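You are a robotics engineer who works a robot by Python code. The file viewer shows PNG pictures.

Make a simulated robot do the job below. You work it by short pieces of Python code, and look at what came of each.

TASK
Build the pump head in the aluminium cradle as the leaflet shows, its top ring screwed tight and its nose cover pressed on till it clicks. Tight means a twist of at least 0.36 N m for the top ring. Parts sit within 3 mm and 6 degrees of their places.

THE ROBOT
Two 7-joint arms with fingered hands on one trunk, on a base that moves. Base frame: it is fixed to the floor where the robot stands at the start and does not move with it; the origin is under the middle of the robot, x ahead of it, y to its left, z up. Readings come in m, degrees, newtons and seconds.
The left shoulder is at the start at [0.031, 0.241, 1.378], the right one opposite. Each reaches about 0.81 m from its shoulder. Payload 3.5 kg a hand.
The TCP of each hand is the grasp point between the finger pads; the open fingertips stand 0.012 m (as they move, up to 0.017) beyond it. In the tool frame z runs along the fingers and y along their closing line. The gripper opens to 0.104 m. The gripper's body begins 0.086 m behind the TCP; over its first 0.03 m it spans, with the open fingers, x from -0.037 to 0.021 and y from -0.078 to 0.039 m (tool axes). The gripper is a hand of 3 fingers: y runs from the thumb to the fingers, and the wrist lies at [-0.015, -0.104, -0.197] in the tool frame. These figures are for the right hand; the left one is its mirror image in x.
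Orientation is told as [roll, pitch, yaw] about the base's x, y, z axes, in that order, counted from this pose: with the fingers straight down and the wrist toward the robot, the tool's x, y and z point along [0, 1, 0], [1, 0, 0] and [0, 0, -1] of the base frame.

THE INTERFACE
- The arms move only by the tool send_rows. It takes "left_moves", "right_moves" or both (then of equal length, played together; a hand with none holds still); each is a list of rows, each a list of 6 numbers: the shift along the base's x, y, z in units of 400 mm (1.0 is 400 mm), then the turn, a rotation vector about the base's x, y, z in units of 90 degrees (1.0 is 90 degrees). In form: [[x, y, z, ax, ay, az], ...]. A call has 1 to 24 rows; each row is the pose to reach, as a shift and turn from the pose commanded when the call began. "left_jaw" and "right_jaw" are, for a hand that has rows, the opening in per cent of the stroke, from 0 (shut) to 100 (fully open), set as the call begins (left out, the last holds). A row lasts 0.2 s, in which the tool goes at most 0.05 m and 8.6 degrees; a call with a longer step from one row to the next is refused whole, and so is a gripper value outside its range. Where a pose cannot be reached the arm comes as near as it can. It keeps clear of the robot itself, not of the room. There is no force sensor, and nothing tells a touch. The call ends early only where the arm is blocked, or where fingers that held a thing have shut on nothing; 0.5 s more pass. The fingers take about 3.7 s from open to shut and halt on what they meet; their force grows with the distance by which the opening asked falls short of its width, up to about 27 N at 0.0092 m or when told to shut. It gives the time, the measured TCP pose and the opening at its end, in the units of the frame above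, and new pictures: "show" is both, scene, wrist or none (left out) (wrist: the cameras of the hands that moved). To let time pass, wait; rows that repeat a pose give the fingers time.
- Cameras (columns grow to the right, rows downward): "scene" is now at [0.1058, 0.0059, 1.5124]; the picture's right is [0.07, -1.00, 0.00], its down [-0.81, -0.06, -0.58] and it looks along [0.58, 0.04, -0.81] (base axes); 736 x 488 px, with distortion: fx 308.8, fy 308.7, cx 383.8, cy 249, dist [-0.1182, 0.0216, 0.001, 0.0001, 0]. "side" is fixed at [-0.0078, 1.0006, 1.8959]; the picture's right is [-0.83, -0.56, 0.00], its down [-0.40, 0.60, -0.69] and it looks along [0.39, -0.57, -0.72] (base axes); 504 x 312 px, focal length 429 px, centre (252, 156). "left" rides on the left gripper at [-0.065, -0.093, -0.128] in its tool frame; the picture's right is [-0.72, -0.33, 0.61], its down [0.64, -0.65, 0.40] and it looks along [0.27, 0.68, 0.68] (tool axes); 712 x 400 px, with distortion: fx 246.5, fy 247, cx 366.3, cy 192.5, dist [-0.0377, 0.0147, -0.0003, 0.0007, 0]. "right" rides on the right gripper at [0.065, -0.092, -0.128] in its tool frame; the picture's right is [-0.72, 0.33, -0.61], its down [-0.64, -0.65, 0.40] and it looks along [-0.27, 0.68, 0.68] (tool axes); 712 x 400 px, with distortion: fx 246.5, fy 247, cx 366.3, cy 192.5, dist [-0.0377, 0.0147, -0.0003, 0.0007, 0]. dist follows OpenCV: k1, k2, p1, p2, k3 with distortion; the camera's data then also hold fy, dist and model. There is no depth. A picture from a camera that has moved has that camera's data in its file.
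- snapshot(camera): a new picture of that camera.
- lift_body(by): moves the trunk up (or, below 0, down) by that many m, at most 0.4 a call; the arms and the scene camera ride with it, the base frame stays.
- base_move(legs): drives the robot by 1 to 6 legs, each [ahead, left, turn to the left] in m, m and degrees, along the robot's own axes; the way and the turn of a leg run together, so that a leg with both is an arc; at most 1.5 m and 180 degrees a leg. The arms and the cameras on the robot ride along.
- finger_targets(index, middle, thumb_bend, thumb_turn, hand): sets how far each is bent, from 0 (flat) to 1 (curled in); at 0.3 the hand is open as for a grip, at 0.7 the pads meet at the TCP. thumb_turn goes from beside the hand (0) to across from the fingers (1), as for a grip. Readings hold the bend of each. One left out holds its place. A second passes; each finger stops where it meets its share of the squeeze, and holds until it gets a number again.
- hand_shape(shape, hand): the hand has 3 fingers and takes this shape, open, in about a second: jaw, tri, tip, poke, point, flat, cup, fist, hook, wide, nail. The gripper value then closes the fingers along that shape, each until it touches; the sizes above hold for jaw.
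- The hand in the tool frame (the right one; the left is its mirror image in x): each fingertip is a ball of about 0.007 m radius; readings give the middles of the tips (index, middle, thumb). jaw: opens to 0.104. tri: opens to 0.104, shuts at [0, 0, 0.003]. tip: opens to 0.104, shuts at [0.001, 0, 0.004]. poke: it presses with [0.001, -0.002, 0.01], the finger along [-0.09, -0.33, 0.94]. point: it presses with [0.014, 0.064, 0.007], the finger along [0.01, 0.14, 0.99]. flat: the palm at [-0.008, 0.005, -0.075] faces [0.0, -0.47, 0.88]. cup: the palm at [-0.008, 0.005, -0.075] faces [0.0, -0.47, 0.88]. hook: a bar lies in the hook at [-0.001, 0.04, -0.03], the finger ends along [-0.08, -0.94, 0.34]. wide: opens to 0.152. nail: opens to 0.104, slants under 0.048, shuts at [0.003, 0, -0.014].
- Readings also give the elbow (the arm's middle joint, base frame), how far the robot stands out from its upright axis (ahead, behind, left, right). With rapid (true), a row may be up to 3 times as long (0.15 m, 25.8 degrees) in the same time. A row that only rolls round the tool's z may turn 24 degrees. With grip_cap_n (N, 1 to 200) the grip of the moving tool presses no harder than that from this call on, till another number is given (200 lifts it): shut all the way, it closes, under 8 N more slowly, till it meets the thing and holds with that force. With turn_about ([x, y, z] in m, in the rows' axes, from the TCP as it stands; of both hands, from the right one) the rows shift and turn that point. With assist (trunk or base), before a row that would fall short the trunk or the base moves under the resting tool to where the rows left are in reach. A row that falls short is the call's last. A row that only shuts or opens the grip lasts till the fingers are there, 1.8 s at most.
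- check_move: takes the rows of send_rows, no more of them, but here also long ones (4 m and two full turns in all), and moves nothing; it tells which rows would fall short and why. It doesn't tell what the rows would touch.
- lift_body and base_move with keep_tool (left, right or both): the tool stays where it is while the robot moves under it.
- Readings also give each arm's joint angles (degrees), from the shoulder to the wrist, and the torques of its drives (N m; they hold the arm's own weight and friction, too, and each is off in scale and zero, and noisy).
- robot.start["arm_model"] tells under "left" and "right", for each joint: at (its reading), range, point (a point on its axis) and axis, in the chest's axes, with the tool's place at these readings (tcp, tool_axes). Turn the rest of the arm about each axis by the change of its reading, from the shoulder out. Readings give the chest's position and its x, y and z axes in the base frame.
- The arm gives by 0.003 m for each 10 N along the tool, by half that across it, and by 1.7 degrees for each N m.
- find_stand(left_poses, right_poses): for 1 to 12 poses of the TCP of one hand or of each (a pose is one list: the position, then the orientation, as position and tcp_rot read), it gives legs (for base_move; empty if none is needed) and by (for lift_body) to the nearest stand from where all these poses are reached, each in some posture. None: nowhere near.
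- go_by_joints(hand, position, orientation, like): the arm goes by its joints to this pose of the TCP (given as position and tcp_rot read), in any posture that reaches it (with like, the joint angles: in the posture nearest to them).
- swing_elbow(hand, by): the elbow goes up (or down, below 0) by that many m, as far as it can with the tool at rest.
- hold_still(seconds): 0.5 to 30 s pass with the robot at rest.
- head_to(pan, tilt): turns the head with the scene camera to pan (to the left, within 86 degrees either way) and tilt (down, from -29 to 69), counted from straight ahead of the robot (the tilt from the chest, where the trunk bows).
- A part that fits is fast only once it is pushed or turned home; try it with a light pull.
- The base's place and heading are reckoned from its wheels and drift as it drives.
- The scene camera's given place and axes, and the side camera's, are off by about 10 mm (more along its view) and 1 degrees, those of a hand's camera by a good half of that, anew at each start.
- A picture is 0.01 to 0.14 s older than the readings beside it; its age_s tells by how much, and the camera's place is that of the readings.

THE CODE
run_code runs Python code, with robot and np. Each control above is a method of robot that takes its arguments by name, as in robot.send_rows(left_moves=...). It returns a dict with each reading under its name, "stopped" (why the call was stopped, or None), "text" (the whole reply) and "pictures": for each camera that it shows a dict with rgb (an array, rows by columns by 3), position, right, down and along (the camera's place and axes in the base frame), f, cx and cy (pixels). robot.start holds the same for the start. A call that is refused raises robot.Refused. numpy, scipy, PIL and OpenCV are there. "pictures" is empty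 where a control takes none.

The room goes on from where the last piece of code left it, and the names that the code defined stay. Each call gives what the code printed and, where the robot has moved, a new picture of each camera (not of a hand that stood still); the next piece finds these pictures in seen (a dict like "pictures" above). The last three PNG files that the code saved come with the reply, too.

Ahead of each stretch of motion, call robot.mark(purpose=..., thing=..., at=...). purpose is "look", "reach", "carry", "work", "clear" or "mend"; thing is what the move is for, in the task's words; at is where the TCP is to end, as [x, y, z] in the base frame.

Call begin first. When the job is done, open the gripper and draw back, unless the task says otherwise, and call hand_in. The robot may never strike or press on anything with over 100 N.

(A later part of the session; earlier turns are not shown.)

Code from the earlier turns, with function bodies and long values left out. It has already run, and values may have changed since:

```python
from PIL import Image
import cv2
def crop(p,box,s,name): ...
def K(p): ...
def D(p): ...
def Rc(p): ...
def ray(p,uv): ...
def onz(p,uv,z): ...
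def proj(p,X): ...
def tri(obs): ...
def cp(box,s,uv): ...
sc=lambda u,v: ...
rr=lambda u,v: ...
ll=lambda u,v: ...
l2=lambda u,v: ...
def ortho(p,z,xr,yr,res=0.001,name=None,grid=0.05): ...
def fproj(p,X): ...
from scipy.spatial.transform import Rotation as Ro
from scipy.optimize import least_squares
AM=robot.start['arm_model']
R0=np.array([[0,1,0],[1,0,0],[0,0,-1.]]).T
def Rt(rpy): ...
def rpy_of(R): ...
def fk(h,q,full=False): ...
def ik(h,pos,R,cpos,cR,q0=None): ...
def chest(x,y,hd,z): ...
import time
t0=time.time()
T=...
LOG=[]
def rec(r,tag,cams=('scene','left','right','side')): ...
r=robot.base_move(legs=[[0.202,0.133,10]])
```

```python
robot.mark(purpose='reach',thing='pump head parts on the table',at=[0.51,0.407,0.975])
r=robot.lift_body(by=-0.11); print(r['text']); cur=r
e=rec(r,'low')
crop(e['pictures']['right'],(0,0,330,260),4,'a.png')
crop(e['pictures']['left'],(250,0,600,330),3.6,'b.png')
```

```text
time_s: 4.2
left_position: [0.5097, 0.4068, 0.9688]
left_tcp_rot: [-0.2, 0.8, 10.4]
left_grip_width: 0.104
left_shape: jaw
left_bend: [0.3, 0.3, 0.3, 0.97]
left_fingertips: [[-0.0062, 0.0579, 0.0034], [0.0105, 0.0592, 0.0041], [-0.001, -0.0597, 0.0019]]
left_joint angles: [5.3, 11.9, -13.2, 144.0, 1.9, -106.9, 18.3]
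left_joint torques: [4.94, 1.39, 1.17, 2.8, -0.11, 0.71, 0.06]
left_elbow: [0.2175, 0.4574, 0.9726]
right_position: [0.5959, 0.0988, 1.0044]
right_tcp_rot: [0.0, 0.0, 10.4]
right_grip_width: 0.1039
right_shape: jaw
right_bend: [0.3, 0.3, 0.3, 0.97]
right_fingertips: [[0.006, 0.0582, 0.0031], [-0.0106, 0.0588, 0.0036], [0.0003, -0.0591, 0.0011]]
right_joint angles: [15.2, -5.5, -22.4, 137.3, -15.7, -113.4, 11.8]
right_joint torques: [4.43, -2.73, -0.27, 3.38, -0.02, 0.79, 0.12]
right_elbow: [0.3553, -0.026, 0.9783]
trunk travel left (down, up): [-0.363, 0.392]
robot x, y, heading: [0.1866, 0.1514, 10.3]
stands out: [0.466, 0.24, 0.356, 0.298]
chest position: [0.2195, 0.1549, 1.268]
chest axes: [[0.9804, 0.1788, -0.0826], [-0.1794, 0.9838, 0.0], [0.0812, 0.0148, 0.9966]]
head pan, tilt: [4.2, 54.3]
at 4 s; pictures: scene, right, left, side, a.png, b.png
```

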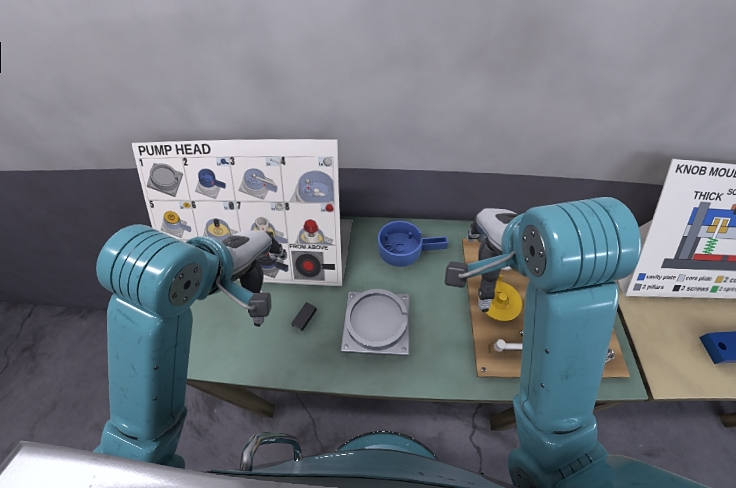

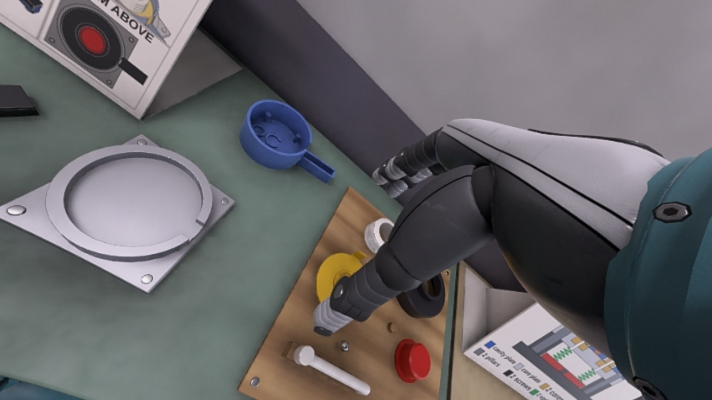

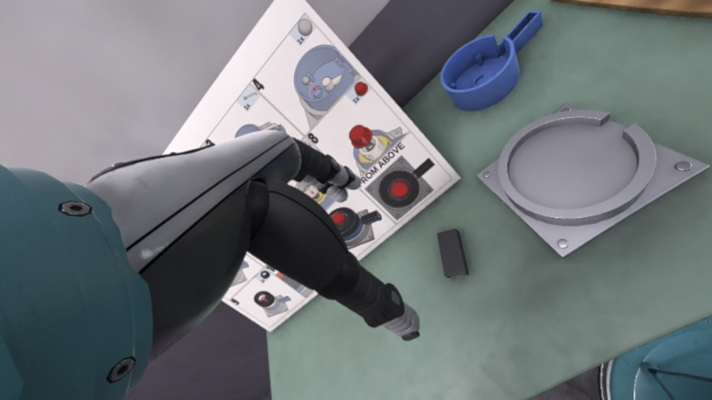

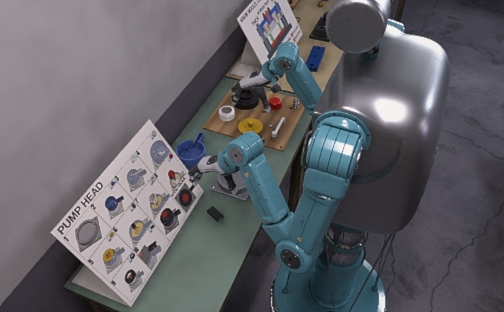

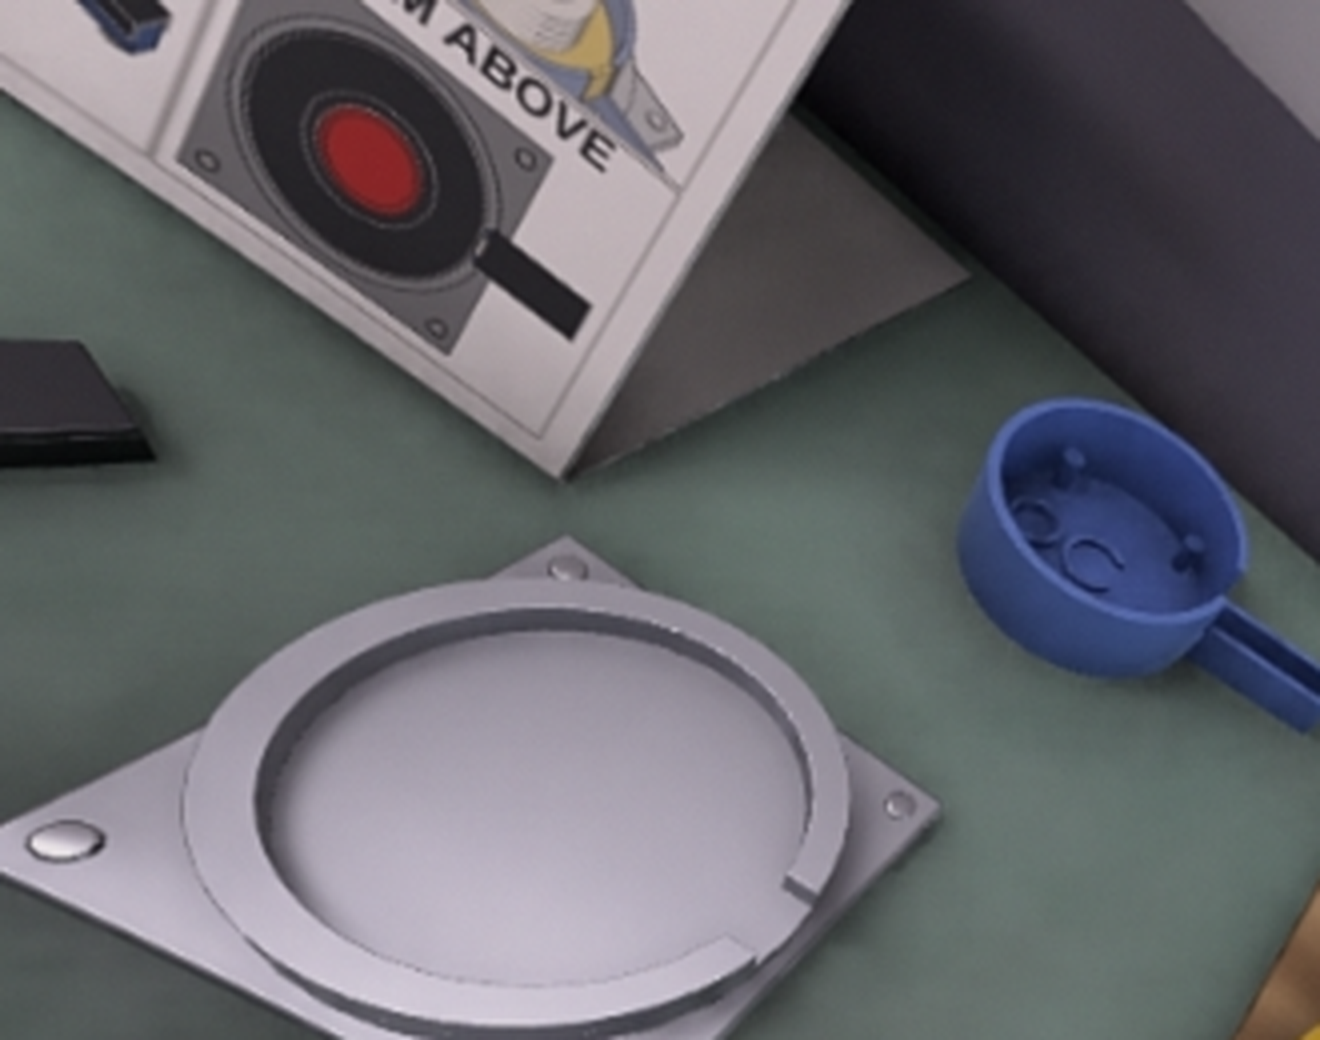

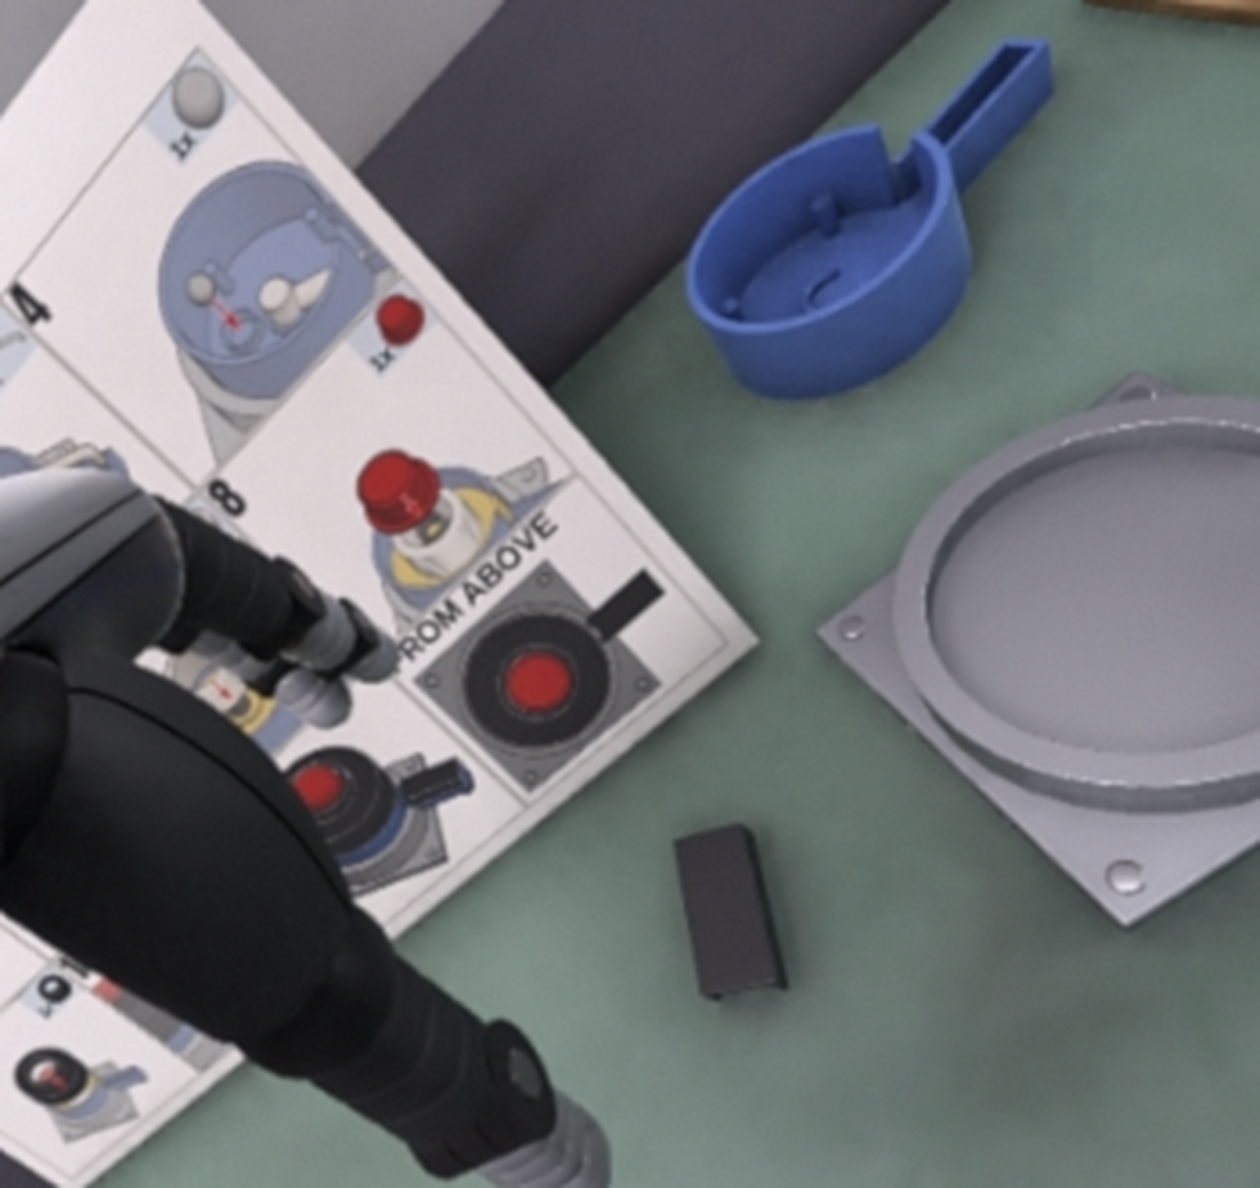

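```python
def montage(items,name,half=12,s=8,cols=7):
    # items: (label,pic,(u,v)) ; tile centre = integer pixel (u,v); ticks every 4 px
    W=(2*half+1)*s; rows=(len(items)+cols-1)//cols
    M=np.zeros((rows*W,cols*W,3),np.uint8)
    for i,(lab,p,uv) in enumerate(items):
        u,v=uv
        A=np.array([[1/s,0,u-(W-1)/2/s],[0,1/s,v-(W-1)/2/s]])
        t=cv2.warpAffine(p['rgb'],A,(W,W),flags=cv2.INTER_CUBIC|cv2.WARP_INVERSE_MAP)
        c=W//2
        for d in (-1,1):
            cv2.line(t,(c+d*5,c),(c+d*14,c),(255,0,0),1);cv2.line(t,(c,c+d*5),(c,c+d*14),(255,0,0),1)
        t[c,c]=(255,0,0)
        cv2.putText(t,'%d %s'%(i,lab),(2,12),0,0.45,(255,255,0),1); t[0]=0;t[:,0]=0
        M[i//cols*W:(i//cols+1)*W,i%cols*W:(i%cols+1)*W]=t
    Image.fromarray(M).save(name)
def pic(i,c): return LOG[i]['pictures'][c]
OBS={}
def add(i,c,**kw):
    for k,v in kw.items(): OBS[(i,c,k)]=np.array(v,float)
add(0,'right',cNL=(43,61),cNR=(133,112),cFR=(179,79),bNL=rr(201,792),bFR=rr(888,685),ball=rr(482,769),kFL=rr(497,383))
add(0,'left',cNL=l2(877,635),cNR=l2(1049,447),cFR=l2(908,321),bNL=ll(566,787),bFR=ll(449,106),ball=ll(561,524),kFL=ll(57,562),lBL=l2(252,1020))
add(0,'scene',cNL=sc(69,555),cNR=sc(275,538),cFR=sc(275,372),bNL=sc(561,561),bFR=sc(934,117),ball=sc(704,420),kFL=sc(490,145),lTL=(103,154),lTR=(256,134))
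add(1,'right',cNL=(54,243),cNR=(147,293),cFR=(210,228),cFL=(143,183),bNL=(231,371),ball=(307,344),kFL=(321,208),lBR=(140,163))
add(1,'left',cNL=(568,267),cNR=(654,213),cFR=(570,160),cFL=(506,208),kFL=(557,59),lBR=(484,210),lTR=(359,66),lBL=(317,333))
add(1,'scene',cNL=(352,352),cNR=(402,354),cFR=(402,310),cFL=(357,308),bNL=(470,372),ball=(503,341),lBR=(349,299),lTR=(345,178),lTL=(165,177))
add(2,'right',cNL=(16,210),cNR=(146,278),cFR=(224,201),cFL=(141,142),bNL=(255,381),ball=(344,346),kFL=(350,186),lBR=(140,119))
add(2,'left',cNL=(562,243),cNR=(682,166),cFL=(486,174),lBR=(461,177),lBL=(269,331))
add(2,'scene',cNL=(346,345),cNR=(404,348),cFR=(405,297),cFL=(352,295),bNL=(483,369),lBR=(341,286),lTR=(337,139),lTL=(131,142))
add(2,'side',bNL=(281,144),bFR=(237,86),ball=(271,125),kFL=(204,127),lBR=(203,191),lTR=(149,119),lTL=(51,232),lBL=(131,306),cFL=(213,188),cNL=(245,197))
keys=list(OBS)
its=[('%d%s %s'%(k[0],k[1][:2],k[2]),pic(k[0],k[1]),OBS[k]) for k in keys]
print(len(its))
montage(its[:28],'a.png');montage(its[28:56],'b.png');montage(its[56:],'c.png')
```

```text
80
at 4 s; pictures: a.png, b.png, c.png
```

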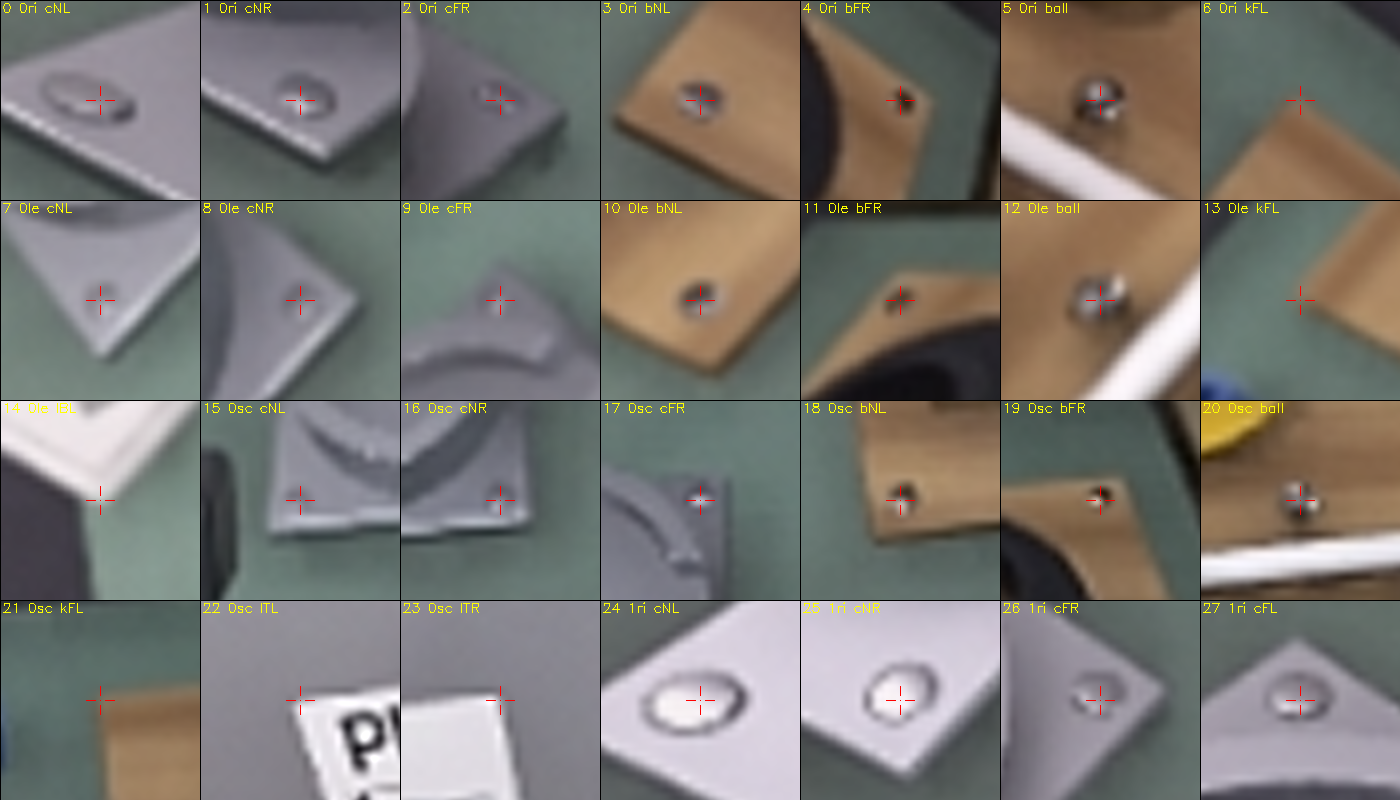

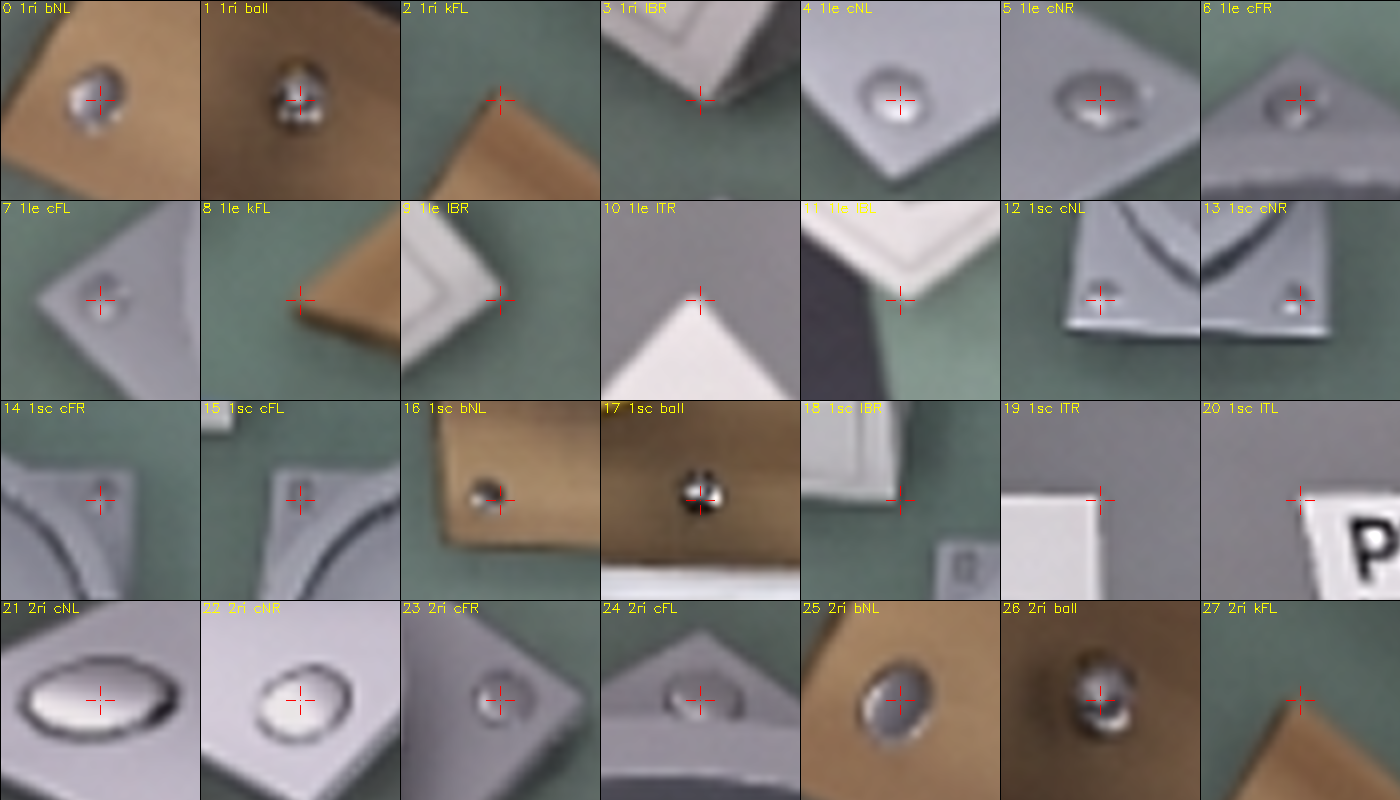

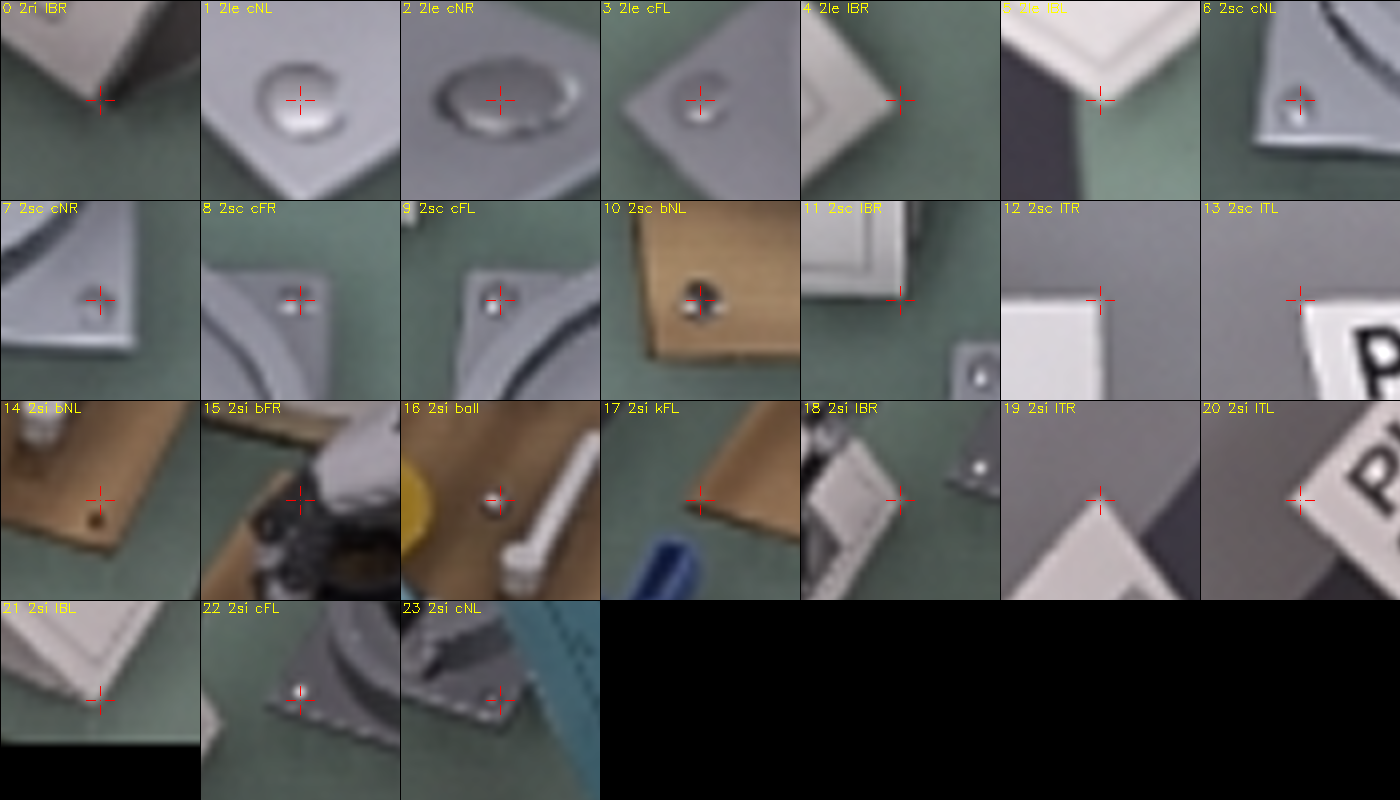

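```python
def fix(keys,d,s=8):
    for i,v in d.items():
        if v is None: OBS.pop(keys[i],None)
        else: OBS[keys[i]]=OBS[keys[i]]+np.array(v)/s
fix(keys,{0:(-12,-1),1:(5,-3),2:(-2,-2),6:(0,-2),8:(1,-1),10:(-1,0),12:(-2,-1),13:(2,0),15:(0,-2),16:(0,-1),17:(0,-3),18:(2,-1),19:(-1,-2),21:(-2,-2),22:(-9,-1),23:(0,-4),24:(-6,2),25:(1,-7),26:(-2,-5),27:(-1,-3),
28:(-4,-1),29:(0,-1),30:(-4,-11),31:(2,0),32:(-6,-3),33:(0,1),34:(-4,5),35:(3,-2),36:(-3,1),37:(3,-8),38:(-5,-10),39:(3,-2),40:(2,-3),41:(-3,-1),42:(2,-4),43:(0,-5),44:(-13,-3),45:(1,-6),46:(-5,0),47:(-3,-6),48:(0,-6),49:(0,-1),50:(3,4),51:(3,-2),52:(3,-1),53:(-4,3),54:(4,-2),55:(-6,-2),
56:(-1,4),57:(3,1),58:(7,-2),59:(-1,-1),60:(-2,2),61:(1,6),62:(-1,6),63:(-3,3),64:(-4,0),65:(-2,0),66:(2,1),67:(3,-4),68:(2,-1),69:(0,1),70:(-4,20),71:None,72:(-4,3),73:(-14,4),74:(0,0),75:(-1,-3),76:(-9,1),77:(-1,6),78:(0,-8),79:(-5,0)})
def rod(v): return cv2.Rodrigues(np.array(v,float))[0]
CAL={c:np.zeros(6) for c in ('left','right','scene','side')}; B0=np.zeros(3); VN={}; PT={}
def cpic(p,c,cal=None,vn=None,b0=None):
    d=(CAL[c] if cal is None else cal)+(0 if vn is None else vn)
    R=Rc(p); U,_,Vt=np.linalg.svd(R); R=U@Vt
    o=p['position']+R@d[:3]; R=R@rod(d[3:])
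    if b0 is not None:
        Rz=rod([0,0,b0[2]]); o=Rz@o+[b0[0],b0[1],0]; R=Rz@R
    q=dict(p); q.update(position=o,right=R[:,0],down=R[:,1],along=R[:,2]); return q
def V(i,c):
    if i<0: i+=len(LOG)
    return cpic(pic(i,c),c,vn=VN.get((i,c)),b0=B0 if (i==0 and c!='side') else None)
EXTRA=[]
def bundle(verbose=True):
    global B0
    views=sorted({k[:2] for k in OBS}); names=sorted({k[2] for k in OBS}); cams=list(CAL)
    names=[n for n in names if sum(k[2]==n for k in OBS)>1]
    for n in names:
        if n not in PT: PT[n]=tri([(V(k[0],k[1]),OBS[k]) for k in OBS if k[2]==n])[0]
    x0=np.r_[np.concatenate([CAL[c] for c in cams]),B0,np.concatenate([VN.get(v,np.zeros(6)) for v in views]),np.concatenate([PT[n] for n in names])]
    byv={v:[k for k in OBS if k[:2]==v and k[2] in names] for v in views}
    def un(x):
        cal={c:x[6*i:6*i+6] for i,c in enumerate(cams)}; b=x[24:27]
        vn={v:x[27+6*i:33+6*i] for i,v in enumerate(views)}; o=27+6*len(views)
        return cal,b,vn,{n:x[o+3*i:o+3*i+3] for i,n in enumerate(names)}
    def f(x,rep=False):
        cal,b,vn,pt=un(x); res=[]
        for v in views:
            q=cpic(pic(*v),v[1],cal[v[1]],vn[v],b if (v[0]==0 and v[1]!='side') else None)
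            e=fproj(q,np.array([pt[k[2]] for k in byv[v]]))-np.array([OBS[k] for k in byv[v]])
            if rep: 
                for k,ee in zip(byv[v],e):
                    if np.linalg.norm(ee)>0.7: print('  big',k,ee)
            res.append(e.ravel()/0.25)
            res.append(vn[v]/np.r_[[0.0004]*3,[np.radians(0.05)]*3])
        for c in cams:
            k=0.55 if c in('left','right') else 1
            res.append(cal[c]/(k*np.r_[0.007,0.007,0.012,[np.radians(0.7)]*3]))
        res.append(b/[0.005,0.005,0.01])
        zs=np.array([pt[n][2] for n in('cNL','cNR','cFL','cFR')]); res.append((zs-zs.mean())/0.0001)
        res.append([(pt['bNL'][2]-pt['bFR'][2])/0.0002,(pt['lBL'][2]-pt['lBR'][2])/0.0005,(pt['lTL'][2]-pt['lTR'][2])/0.0005])
        for g in EXTRA: res.append(g(cal,pt))
        return np.concatenate(res)
    s=least_squares(f,x0,x_scale=0.001,loss='soft_l1',f_scale=2,max_nfev=25)
    cal,b,vn,pt=un(s.x); CAL.update(cal);B0=b;VN.update(vn);PT.update(pt)
    f(s.x,True)
    if verbose:
        sd=np.sqrt(np.diag(np.linalg.inv(s.jac.T@s.jac))); sc_,_,_,sp=un(sd)
        print('cost',s.cost,len(s.fun)-len(x0),'B0',b)
        for c in cams: print(c,(cal[c][:3]*1000).round(1),np.degrees(cal[c][3:]).round(2),'+-',(sc_[c][:3]*1000).round(1),np.degrees(sc_[c][3:]).round(2))
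        for n in names: print(n,pt[n],(sp[n]*1000).round(1))
bundle()
```

```text
big (0, 'left', 'kFL') [-0.4152 -0.5739]
  big (0, 'scene', 'cNL') [-0.4944  0.7273]
  big (2, 'right', 'lBR') [-0.7773 -0.1783]
cost 67.0817928562916 129 B0 [ 0.0006 -0.0018  0.0059]
left [-3.8 -0.3 -5.7] [-0.39  0.11 -0.33] +- [2.9 2.6 4.1] [0.18 0.15 0.18]
right [-0.4  1.5 -3.7] [0.02 0.08 0.16] +- [2.7 2.8 4.3] [0.17 0.17 0.18]
scene [ 7.4  0.2 17.4] [ 0.54 -0.24  0.3 ] +- [3.  3.  4.2] [0.18 0.17 0.2 ]
side [-4.2  2.1  7.4] [0.27 0.2  0.38] +- [5.3 4.1 5.8] [0.15 0.22 0.24]
bFR [ 0.8612 -0.1728  0.8112] [4.9 3.8 4.1]
bNL [0.5162 0.0379 0.8111] [3.7 2.9 4.1]
ball [ 0.602  -0.0309  0.8201] [3.9 3.  4.2]
cFL [0.6063 0.3189 0.809 ] [3.7 2.9 4.1]
cFR [0.628  0.2106 0.809 ] [3.7 2.9 4.1]
cNL [0.4982 0.297  0.809 ] [3.5 2.8 4.1]
cNR [0.52   0.1889 0.8091] [3.6 2.8 4.1]
kFL [0.8166 0.1097 0.8071] [4.2 3.2 4.2]
lBL [0.5401 0.763  0.8055] [4.  3.7 4.1]
lBR [0.6239 0.3479 0.8051] [3.7 2.9 4.1]
lTL [0.6907 0.7937 1.0657] [4.1 3.8 3.8]
lTR [0.7738 0.3779 1.0657] [3.8 3.1 3.8]
at 4 s; pictures: none, as the robot has not moved
```

```python
def leaflet(p,W=1400,box=(0,0,1,1)):
    TL,TR,BL=PT['lTL'],PT['lTR'],PT['lBL']
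    w=np.linalg.norm(TR-TL)*(box[2]-box[0]);h=np.linalg.norm(BL-TL)*(box[3]-box[1]);H=int(W*h/w)
    a,b=np.meshgrid(np.linspace(box[0],box[2],W),np.linspace(box[1],box[3],H))
    X=TL+a.reshape(-1,1)*(TR-TL)+b.reshape(-1,1)*(BL-TL)
    uv=fproj(p,X).reshape(H,W,2).astype(np.float32)
    return cv2.remap(p['rgb'],uv[...,0],uv[...,1],cv2.INTER_LANCZOS4)
Image.fromarray(leaflet(V(2,'scene'))).save('a.png')
Image.fromarray(leaflet(V(1,'right'),1000,(0.45,0.1,1,1))).save('b.png')
Image.fromarray(leaflet(V(1,'left'))).save('c.png')
```

```text
at 4 s; pictures: a.png, b.png, c.png
```

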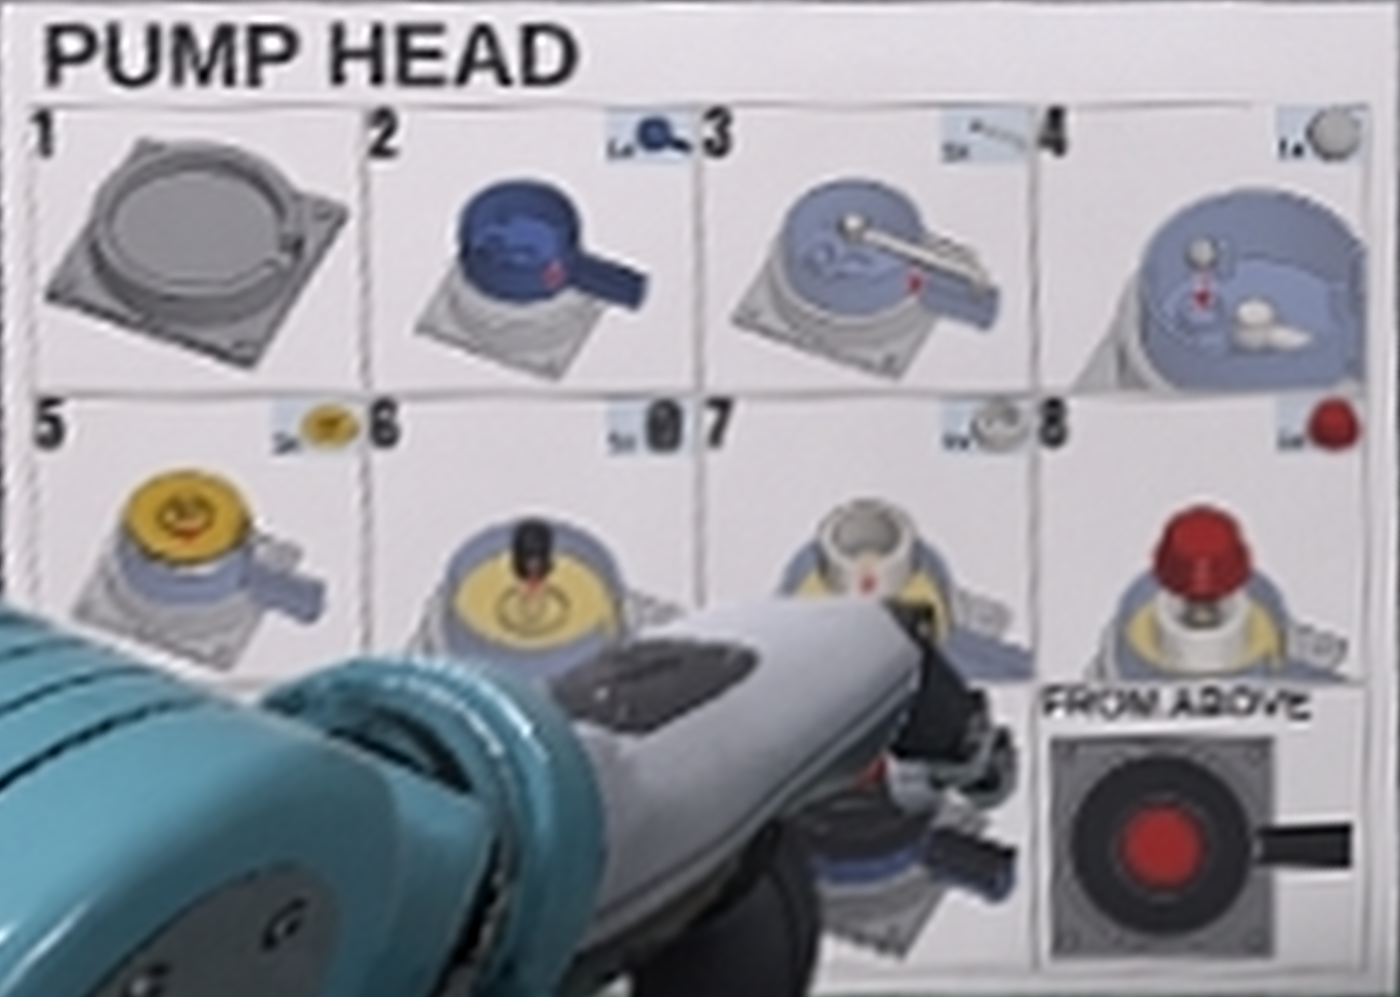

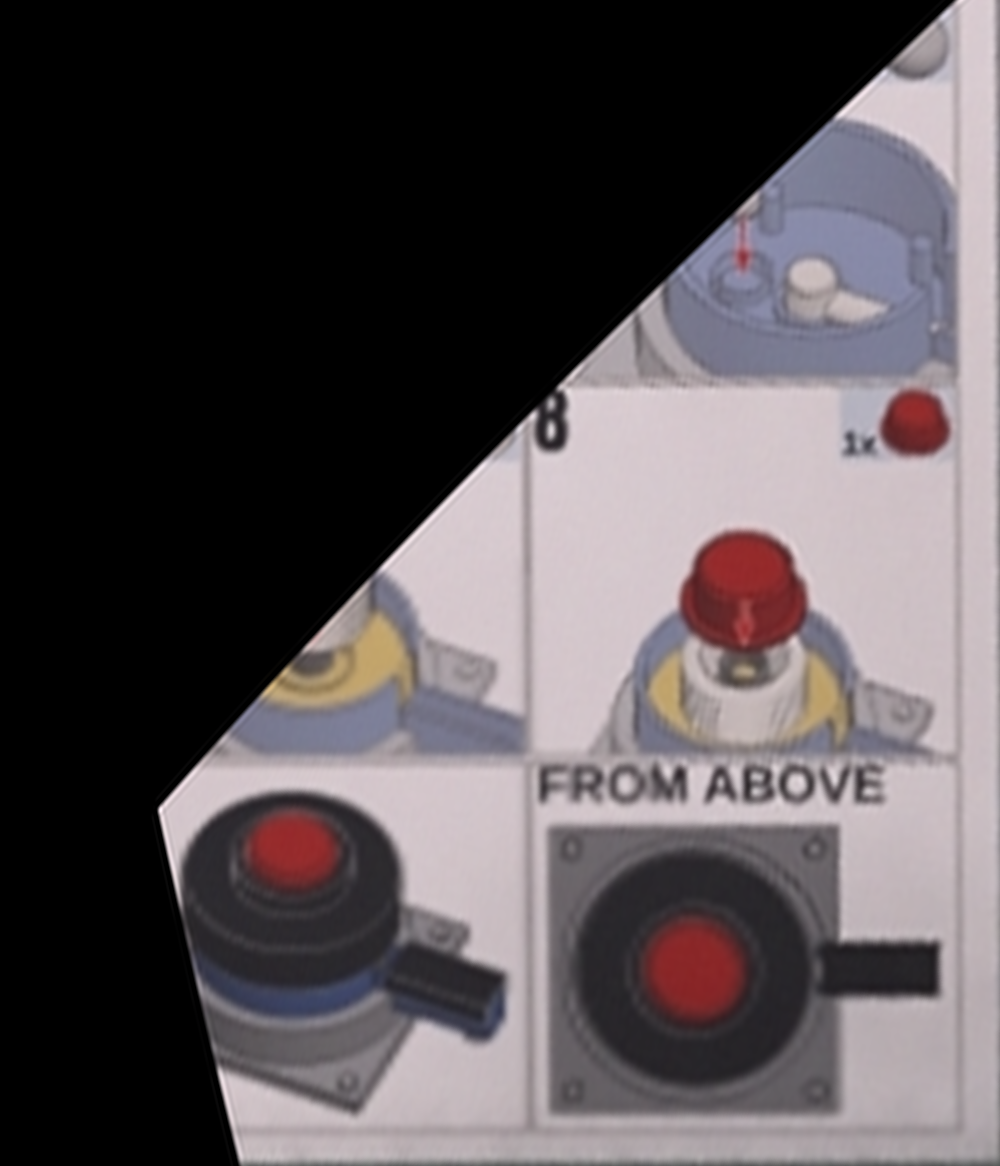

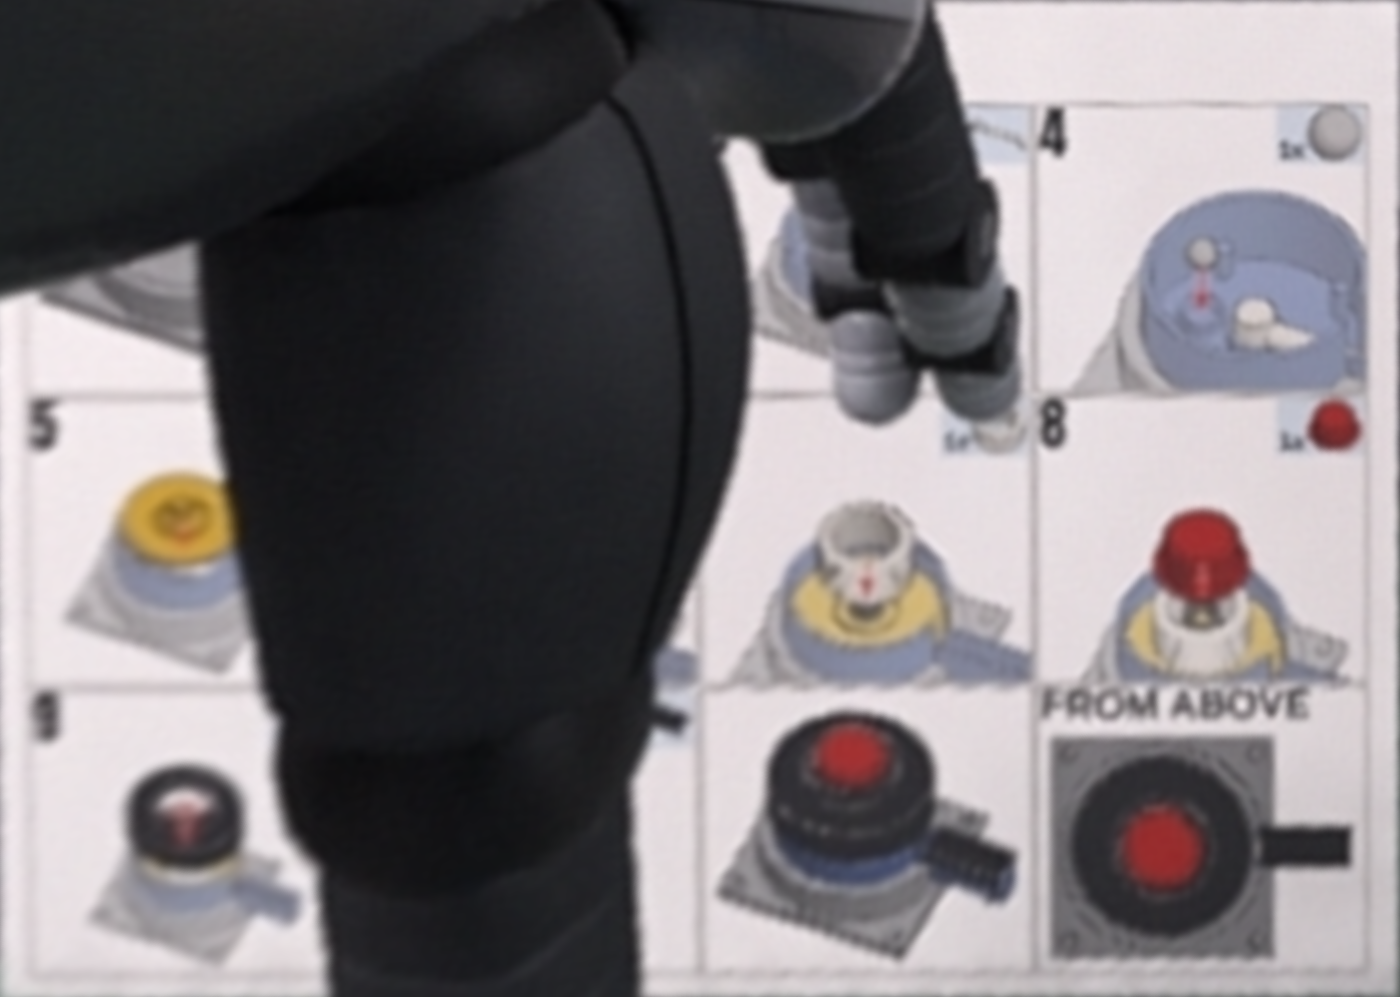

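```python
def circ(c,r,z,a0=0,a1=360,n=90):
    a=np.radians(np.linspace(a0,a1,n)); return np.stack([c[0]+r*np.cos(a),c[1]+r*np.sin(a),np.full(n,z)],1)
def view(p,X,size=0.08,W=460,lines=(),gamma=1.0):
    # virtual upright camera aimed at X; size = half width in m at X
    X=np.array(X,float); o=p['position']; d=X-o; dist=np.linalg.norm(d); d/=dist
    rt=np.cross(d,[0,0,1]); rt/=np.linalg.norm(rt); dn=np.cross(d,rt); f=W/2/size*dist; c=(W-1)/2
    a,b=np.meshgrid((np.arange(W)-c)/f,(np.arange(W)-c)/f)
    uv=fproj(p,o+d+a.reshape(-1,1)*rt+b.reshape(-1,1)*dn).reshape(W,W,2).astype(np.float32)
    im=cv2.remap(p['rgb'],uv[...,0],uv[...,1],cv2.INTER_CUBIC)
    if gamma!=1: im=(255*(im/255.)**gamma).astype(np.uint8)
    cols=[(255,0,0),(0,255,0),(255,0,255),(0,255,255),(255,160,0),(255,255,255)]
    for i,L in enumerate(lines):
        Q=(np.atleast_2d(L)-o)@np.array([rt,dn,d]).T; q=(Q[:,:2]/Q[:,2:]*f+c)
        if len(q)==1: cv2.drawMarker(im,tuple(int(round(t)) for t in q[0]),cols[i%6],0,9,1)
        else:
            if len(q)>20:
                for t in q: cv2.circle(im,tuple(int(round(x*16)) for x in t),12,cols[i%6],-1,cv2.LINE_AA,4)
            else: cv2.polylines(im,[np.round(q*16).astype(np.int32)],False,cols[i%6],1,cv2.LINE_AA,4)
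    return dict(rgb=im,position=o,right=rt,down=dn,along=d,f=f,cx=c,cy=c)
TILES={}
def views(vs,X,name,size=0.08,W=460,lines=(),cols=3,gamma=1.0):
    ts=[view(V(*v),X,size,W,lines,gamma) for v in vs]; cols=min(cols,len(ts)); rows=(len(ts)+cols-1)//cols
    M=np.zeros((rows*W,cols*W,3),np.uint8)
    for i,t in enumerate(ts):
        im=t['rgb'].copy(); cv2.putText(im,'%d %s'%vs[i],(3,14),0,0.5,(255,255,0),1); M[i//cols*W:(i//cols+1)*W,i%cols*W:(i%cols+1)*W]=im
    TILES[name]=(ts,W,cols); Image.fromarray(M).save(name+'.png')
def tp(name,u,v):
    ts,W,cols=TILES[name]; return ts[int(v//W)*cols+int(u//W)],(u%W,v%W)
def ttri(name,*pts): return tri([tp(name,*p) for p in pts])
def tz(name,u,v,z): return onz(*tp(name,u,v),z)
VS=[(0,'right'),(1,'right'),(2,'right'),(1,'left'),(2,'left'),(2,'scene')]
views(VS,[0.755,0.23,0.83],'a',0.09)
views(VS,[0.563,0.254,0.815],'b',0.09)
```

```text
at 4 s; pictures: a.png, b.png
```

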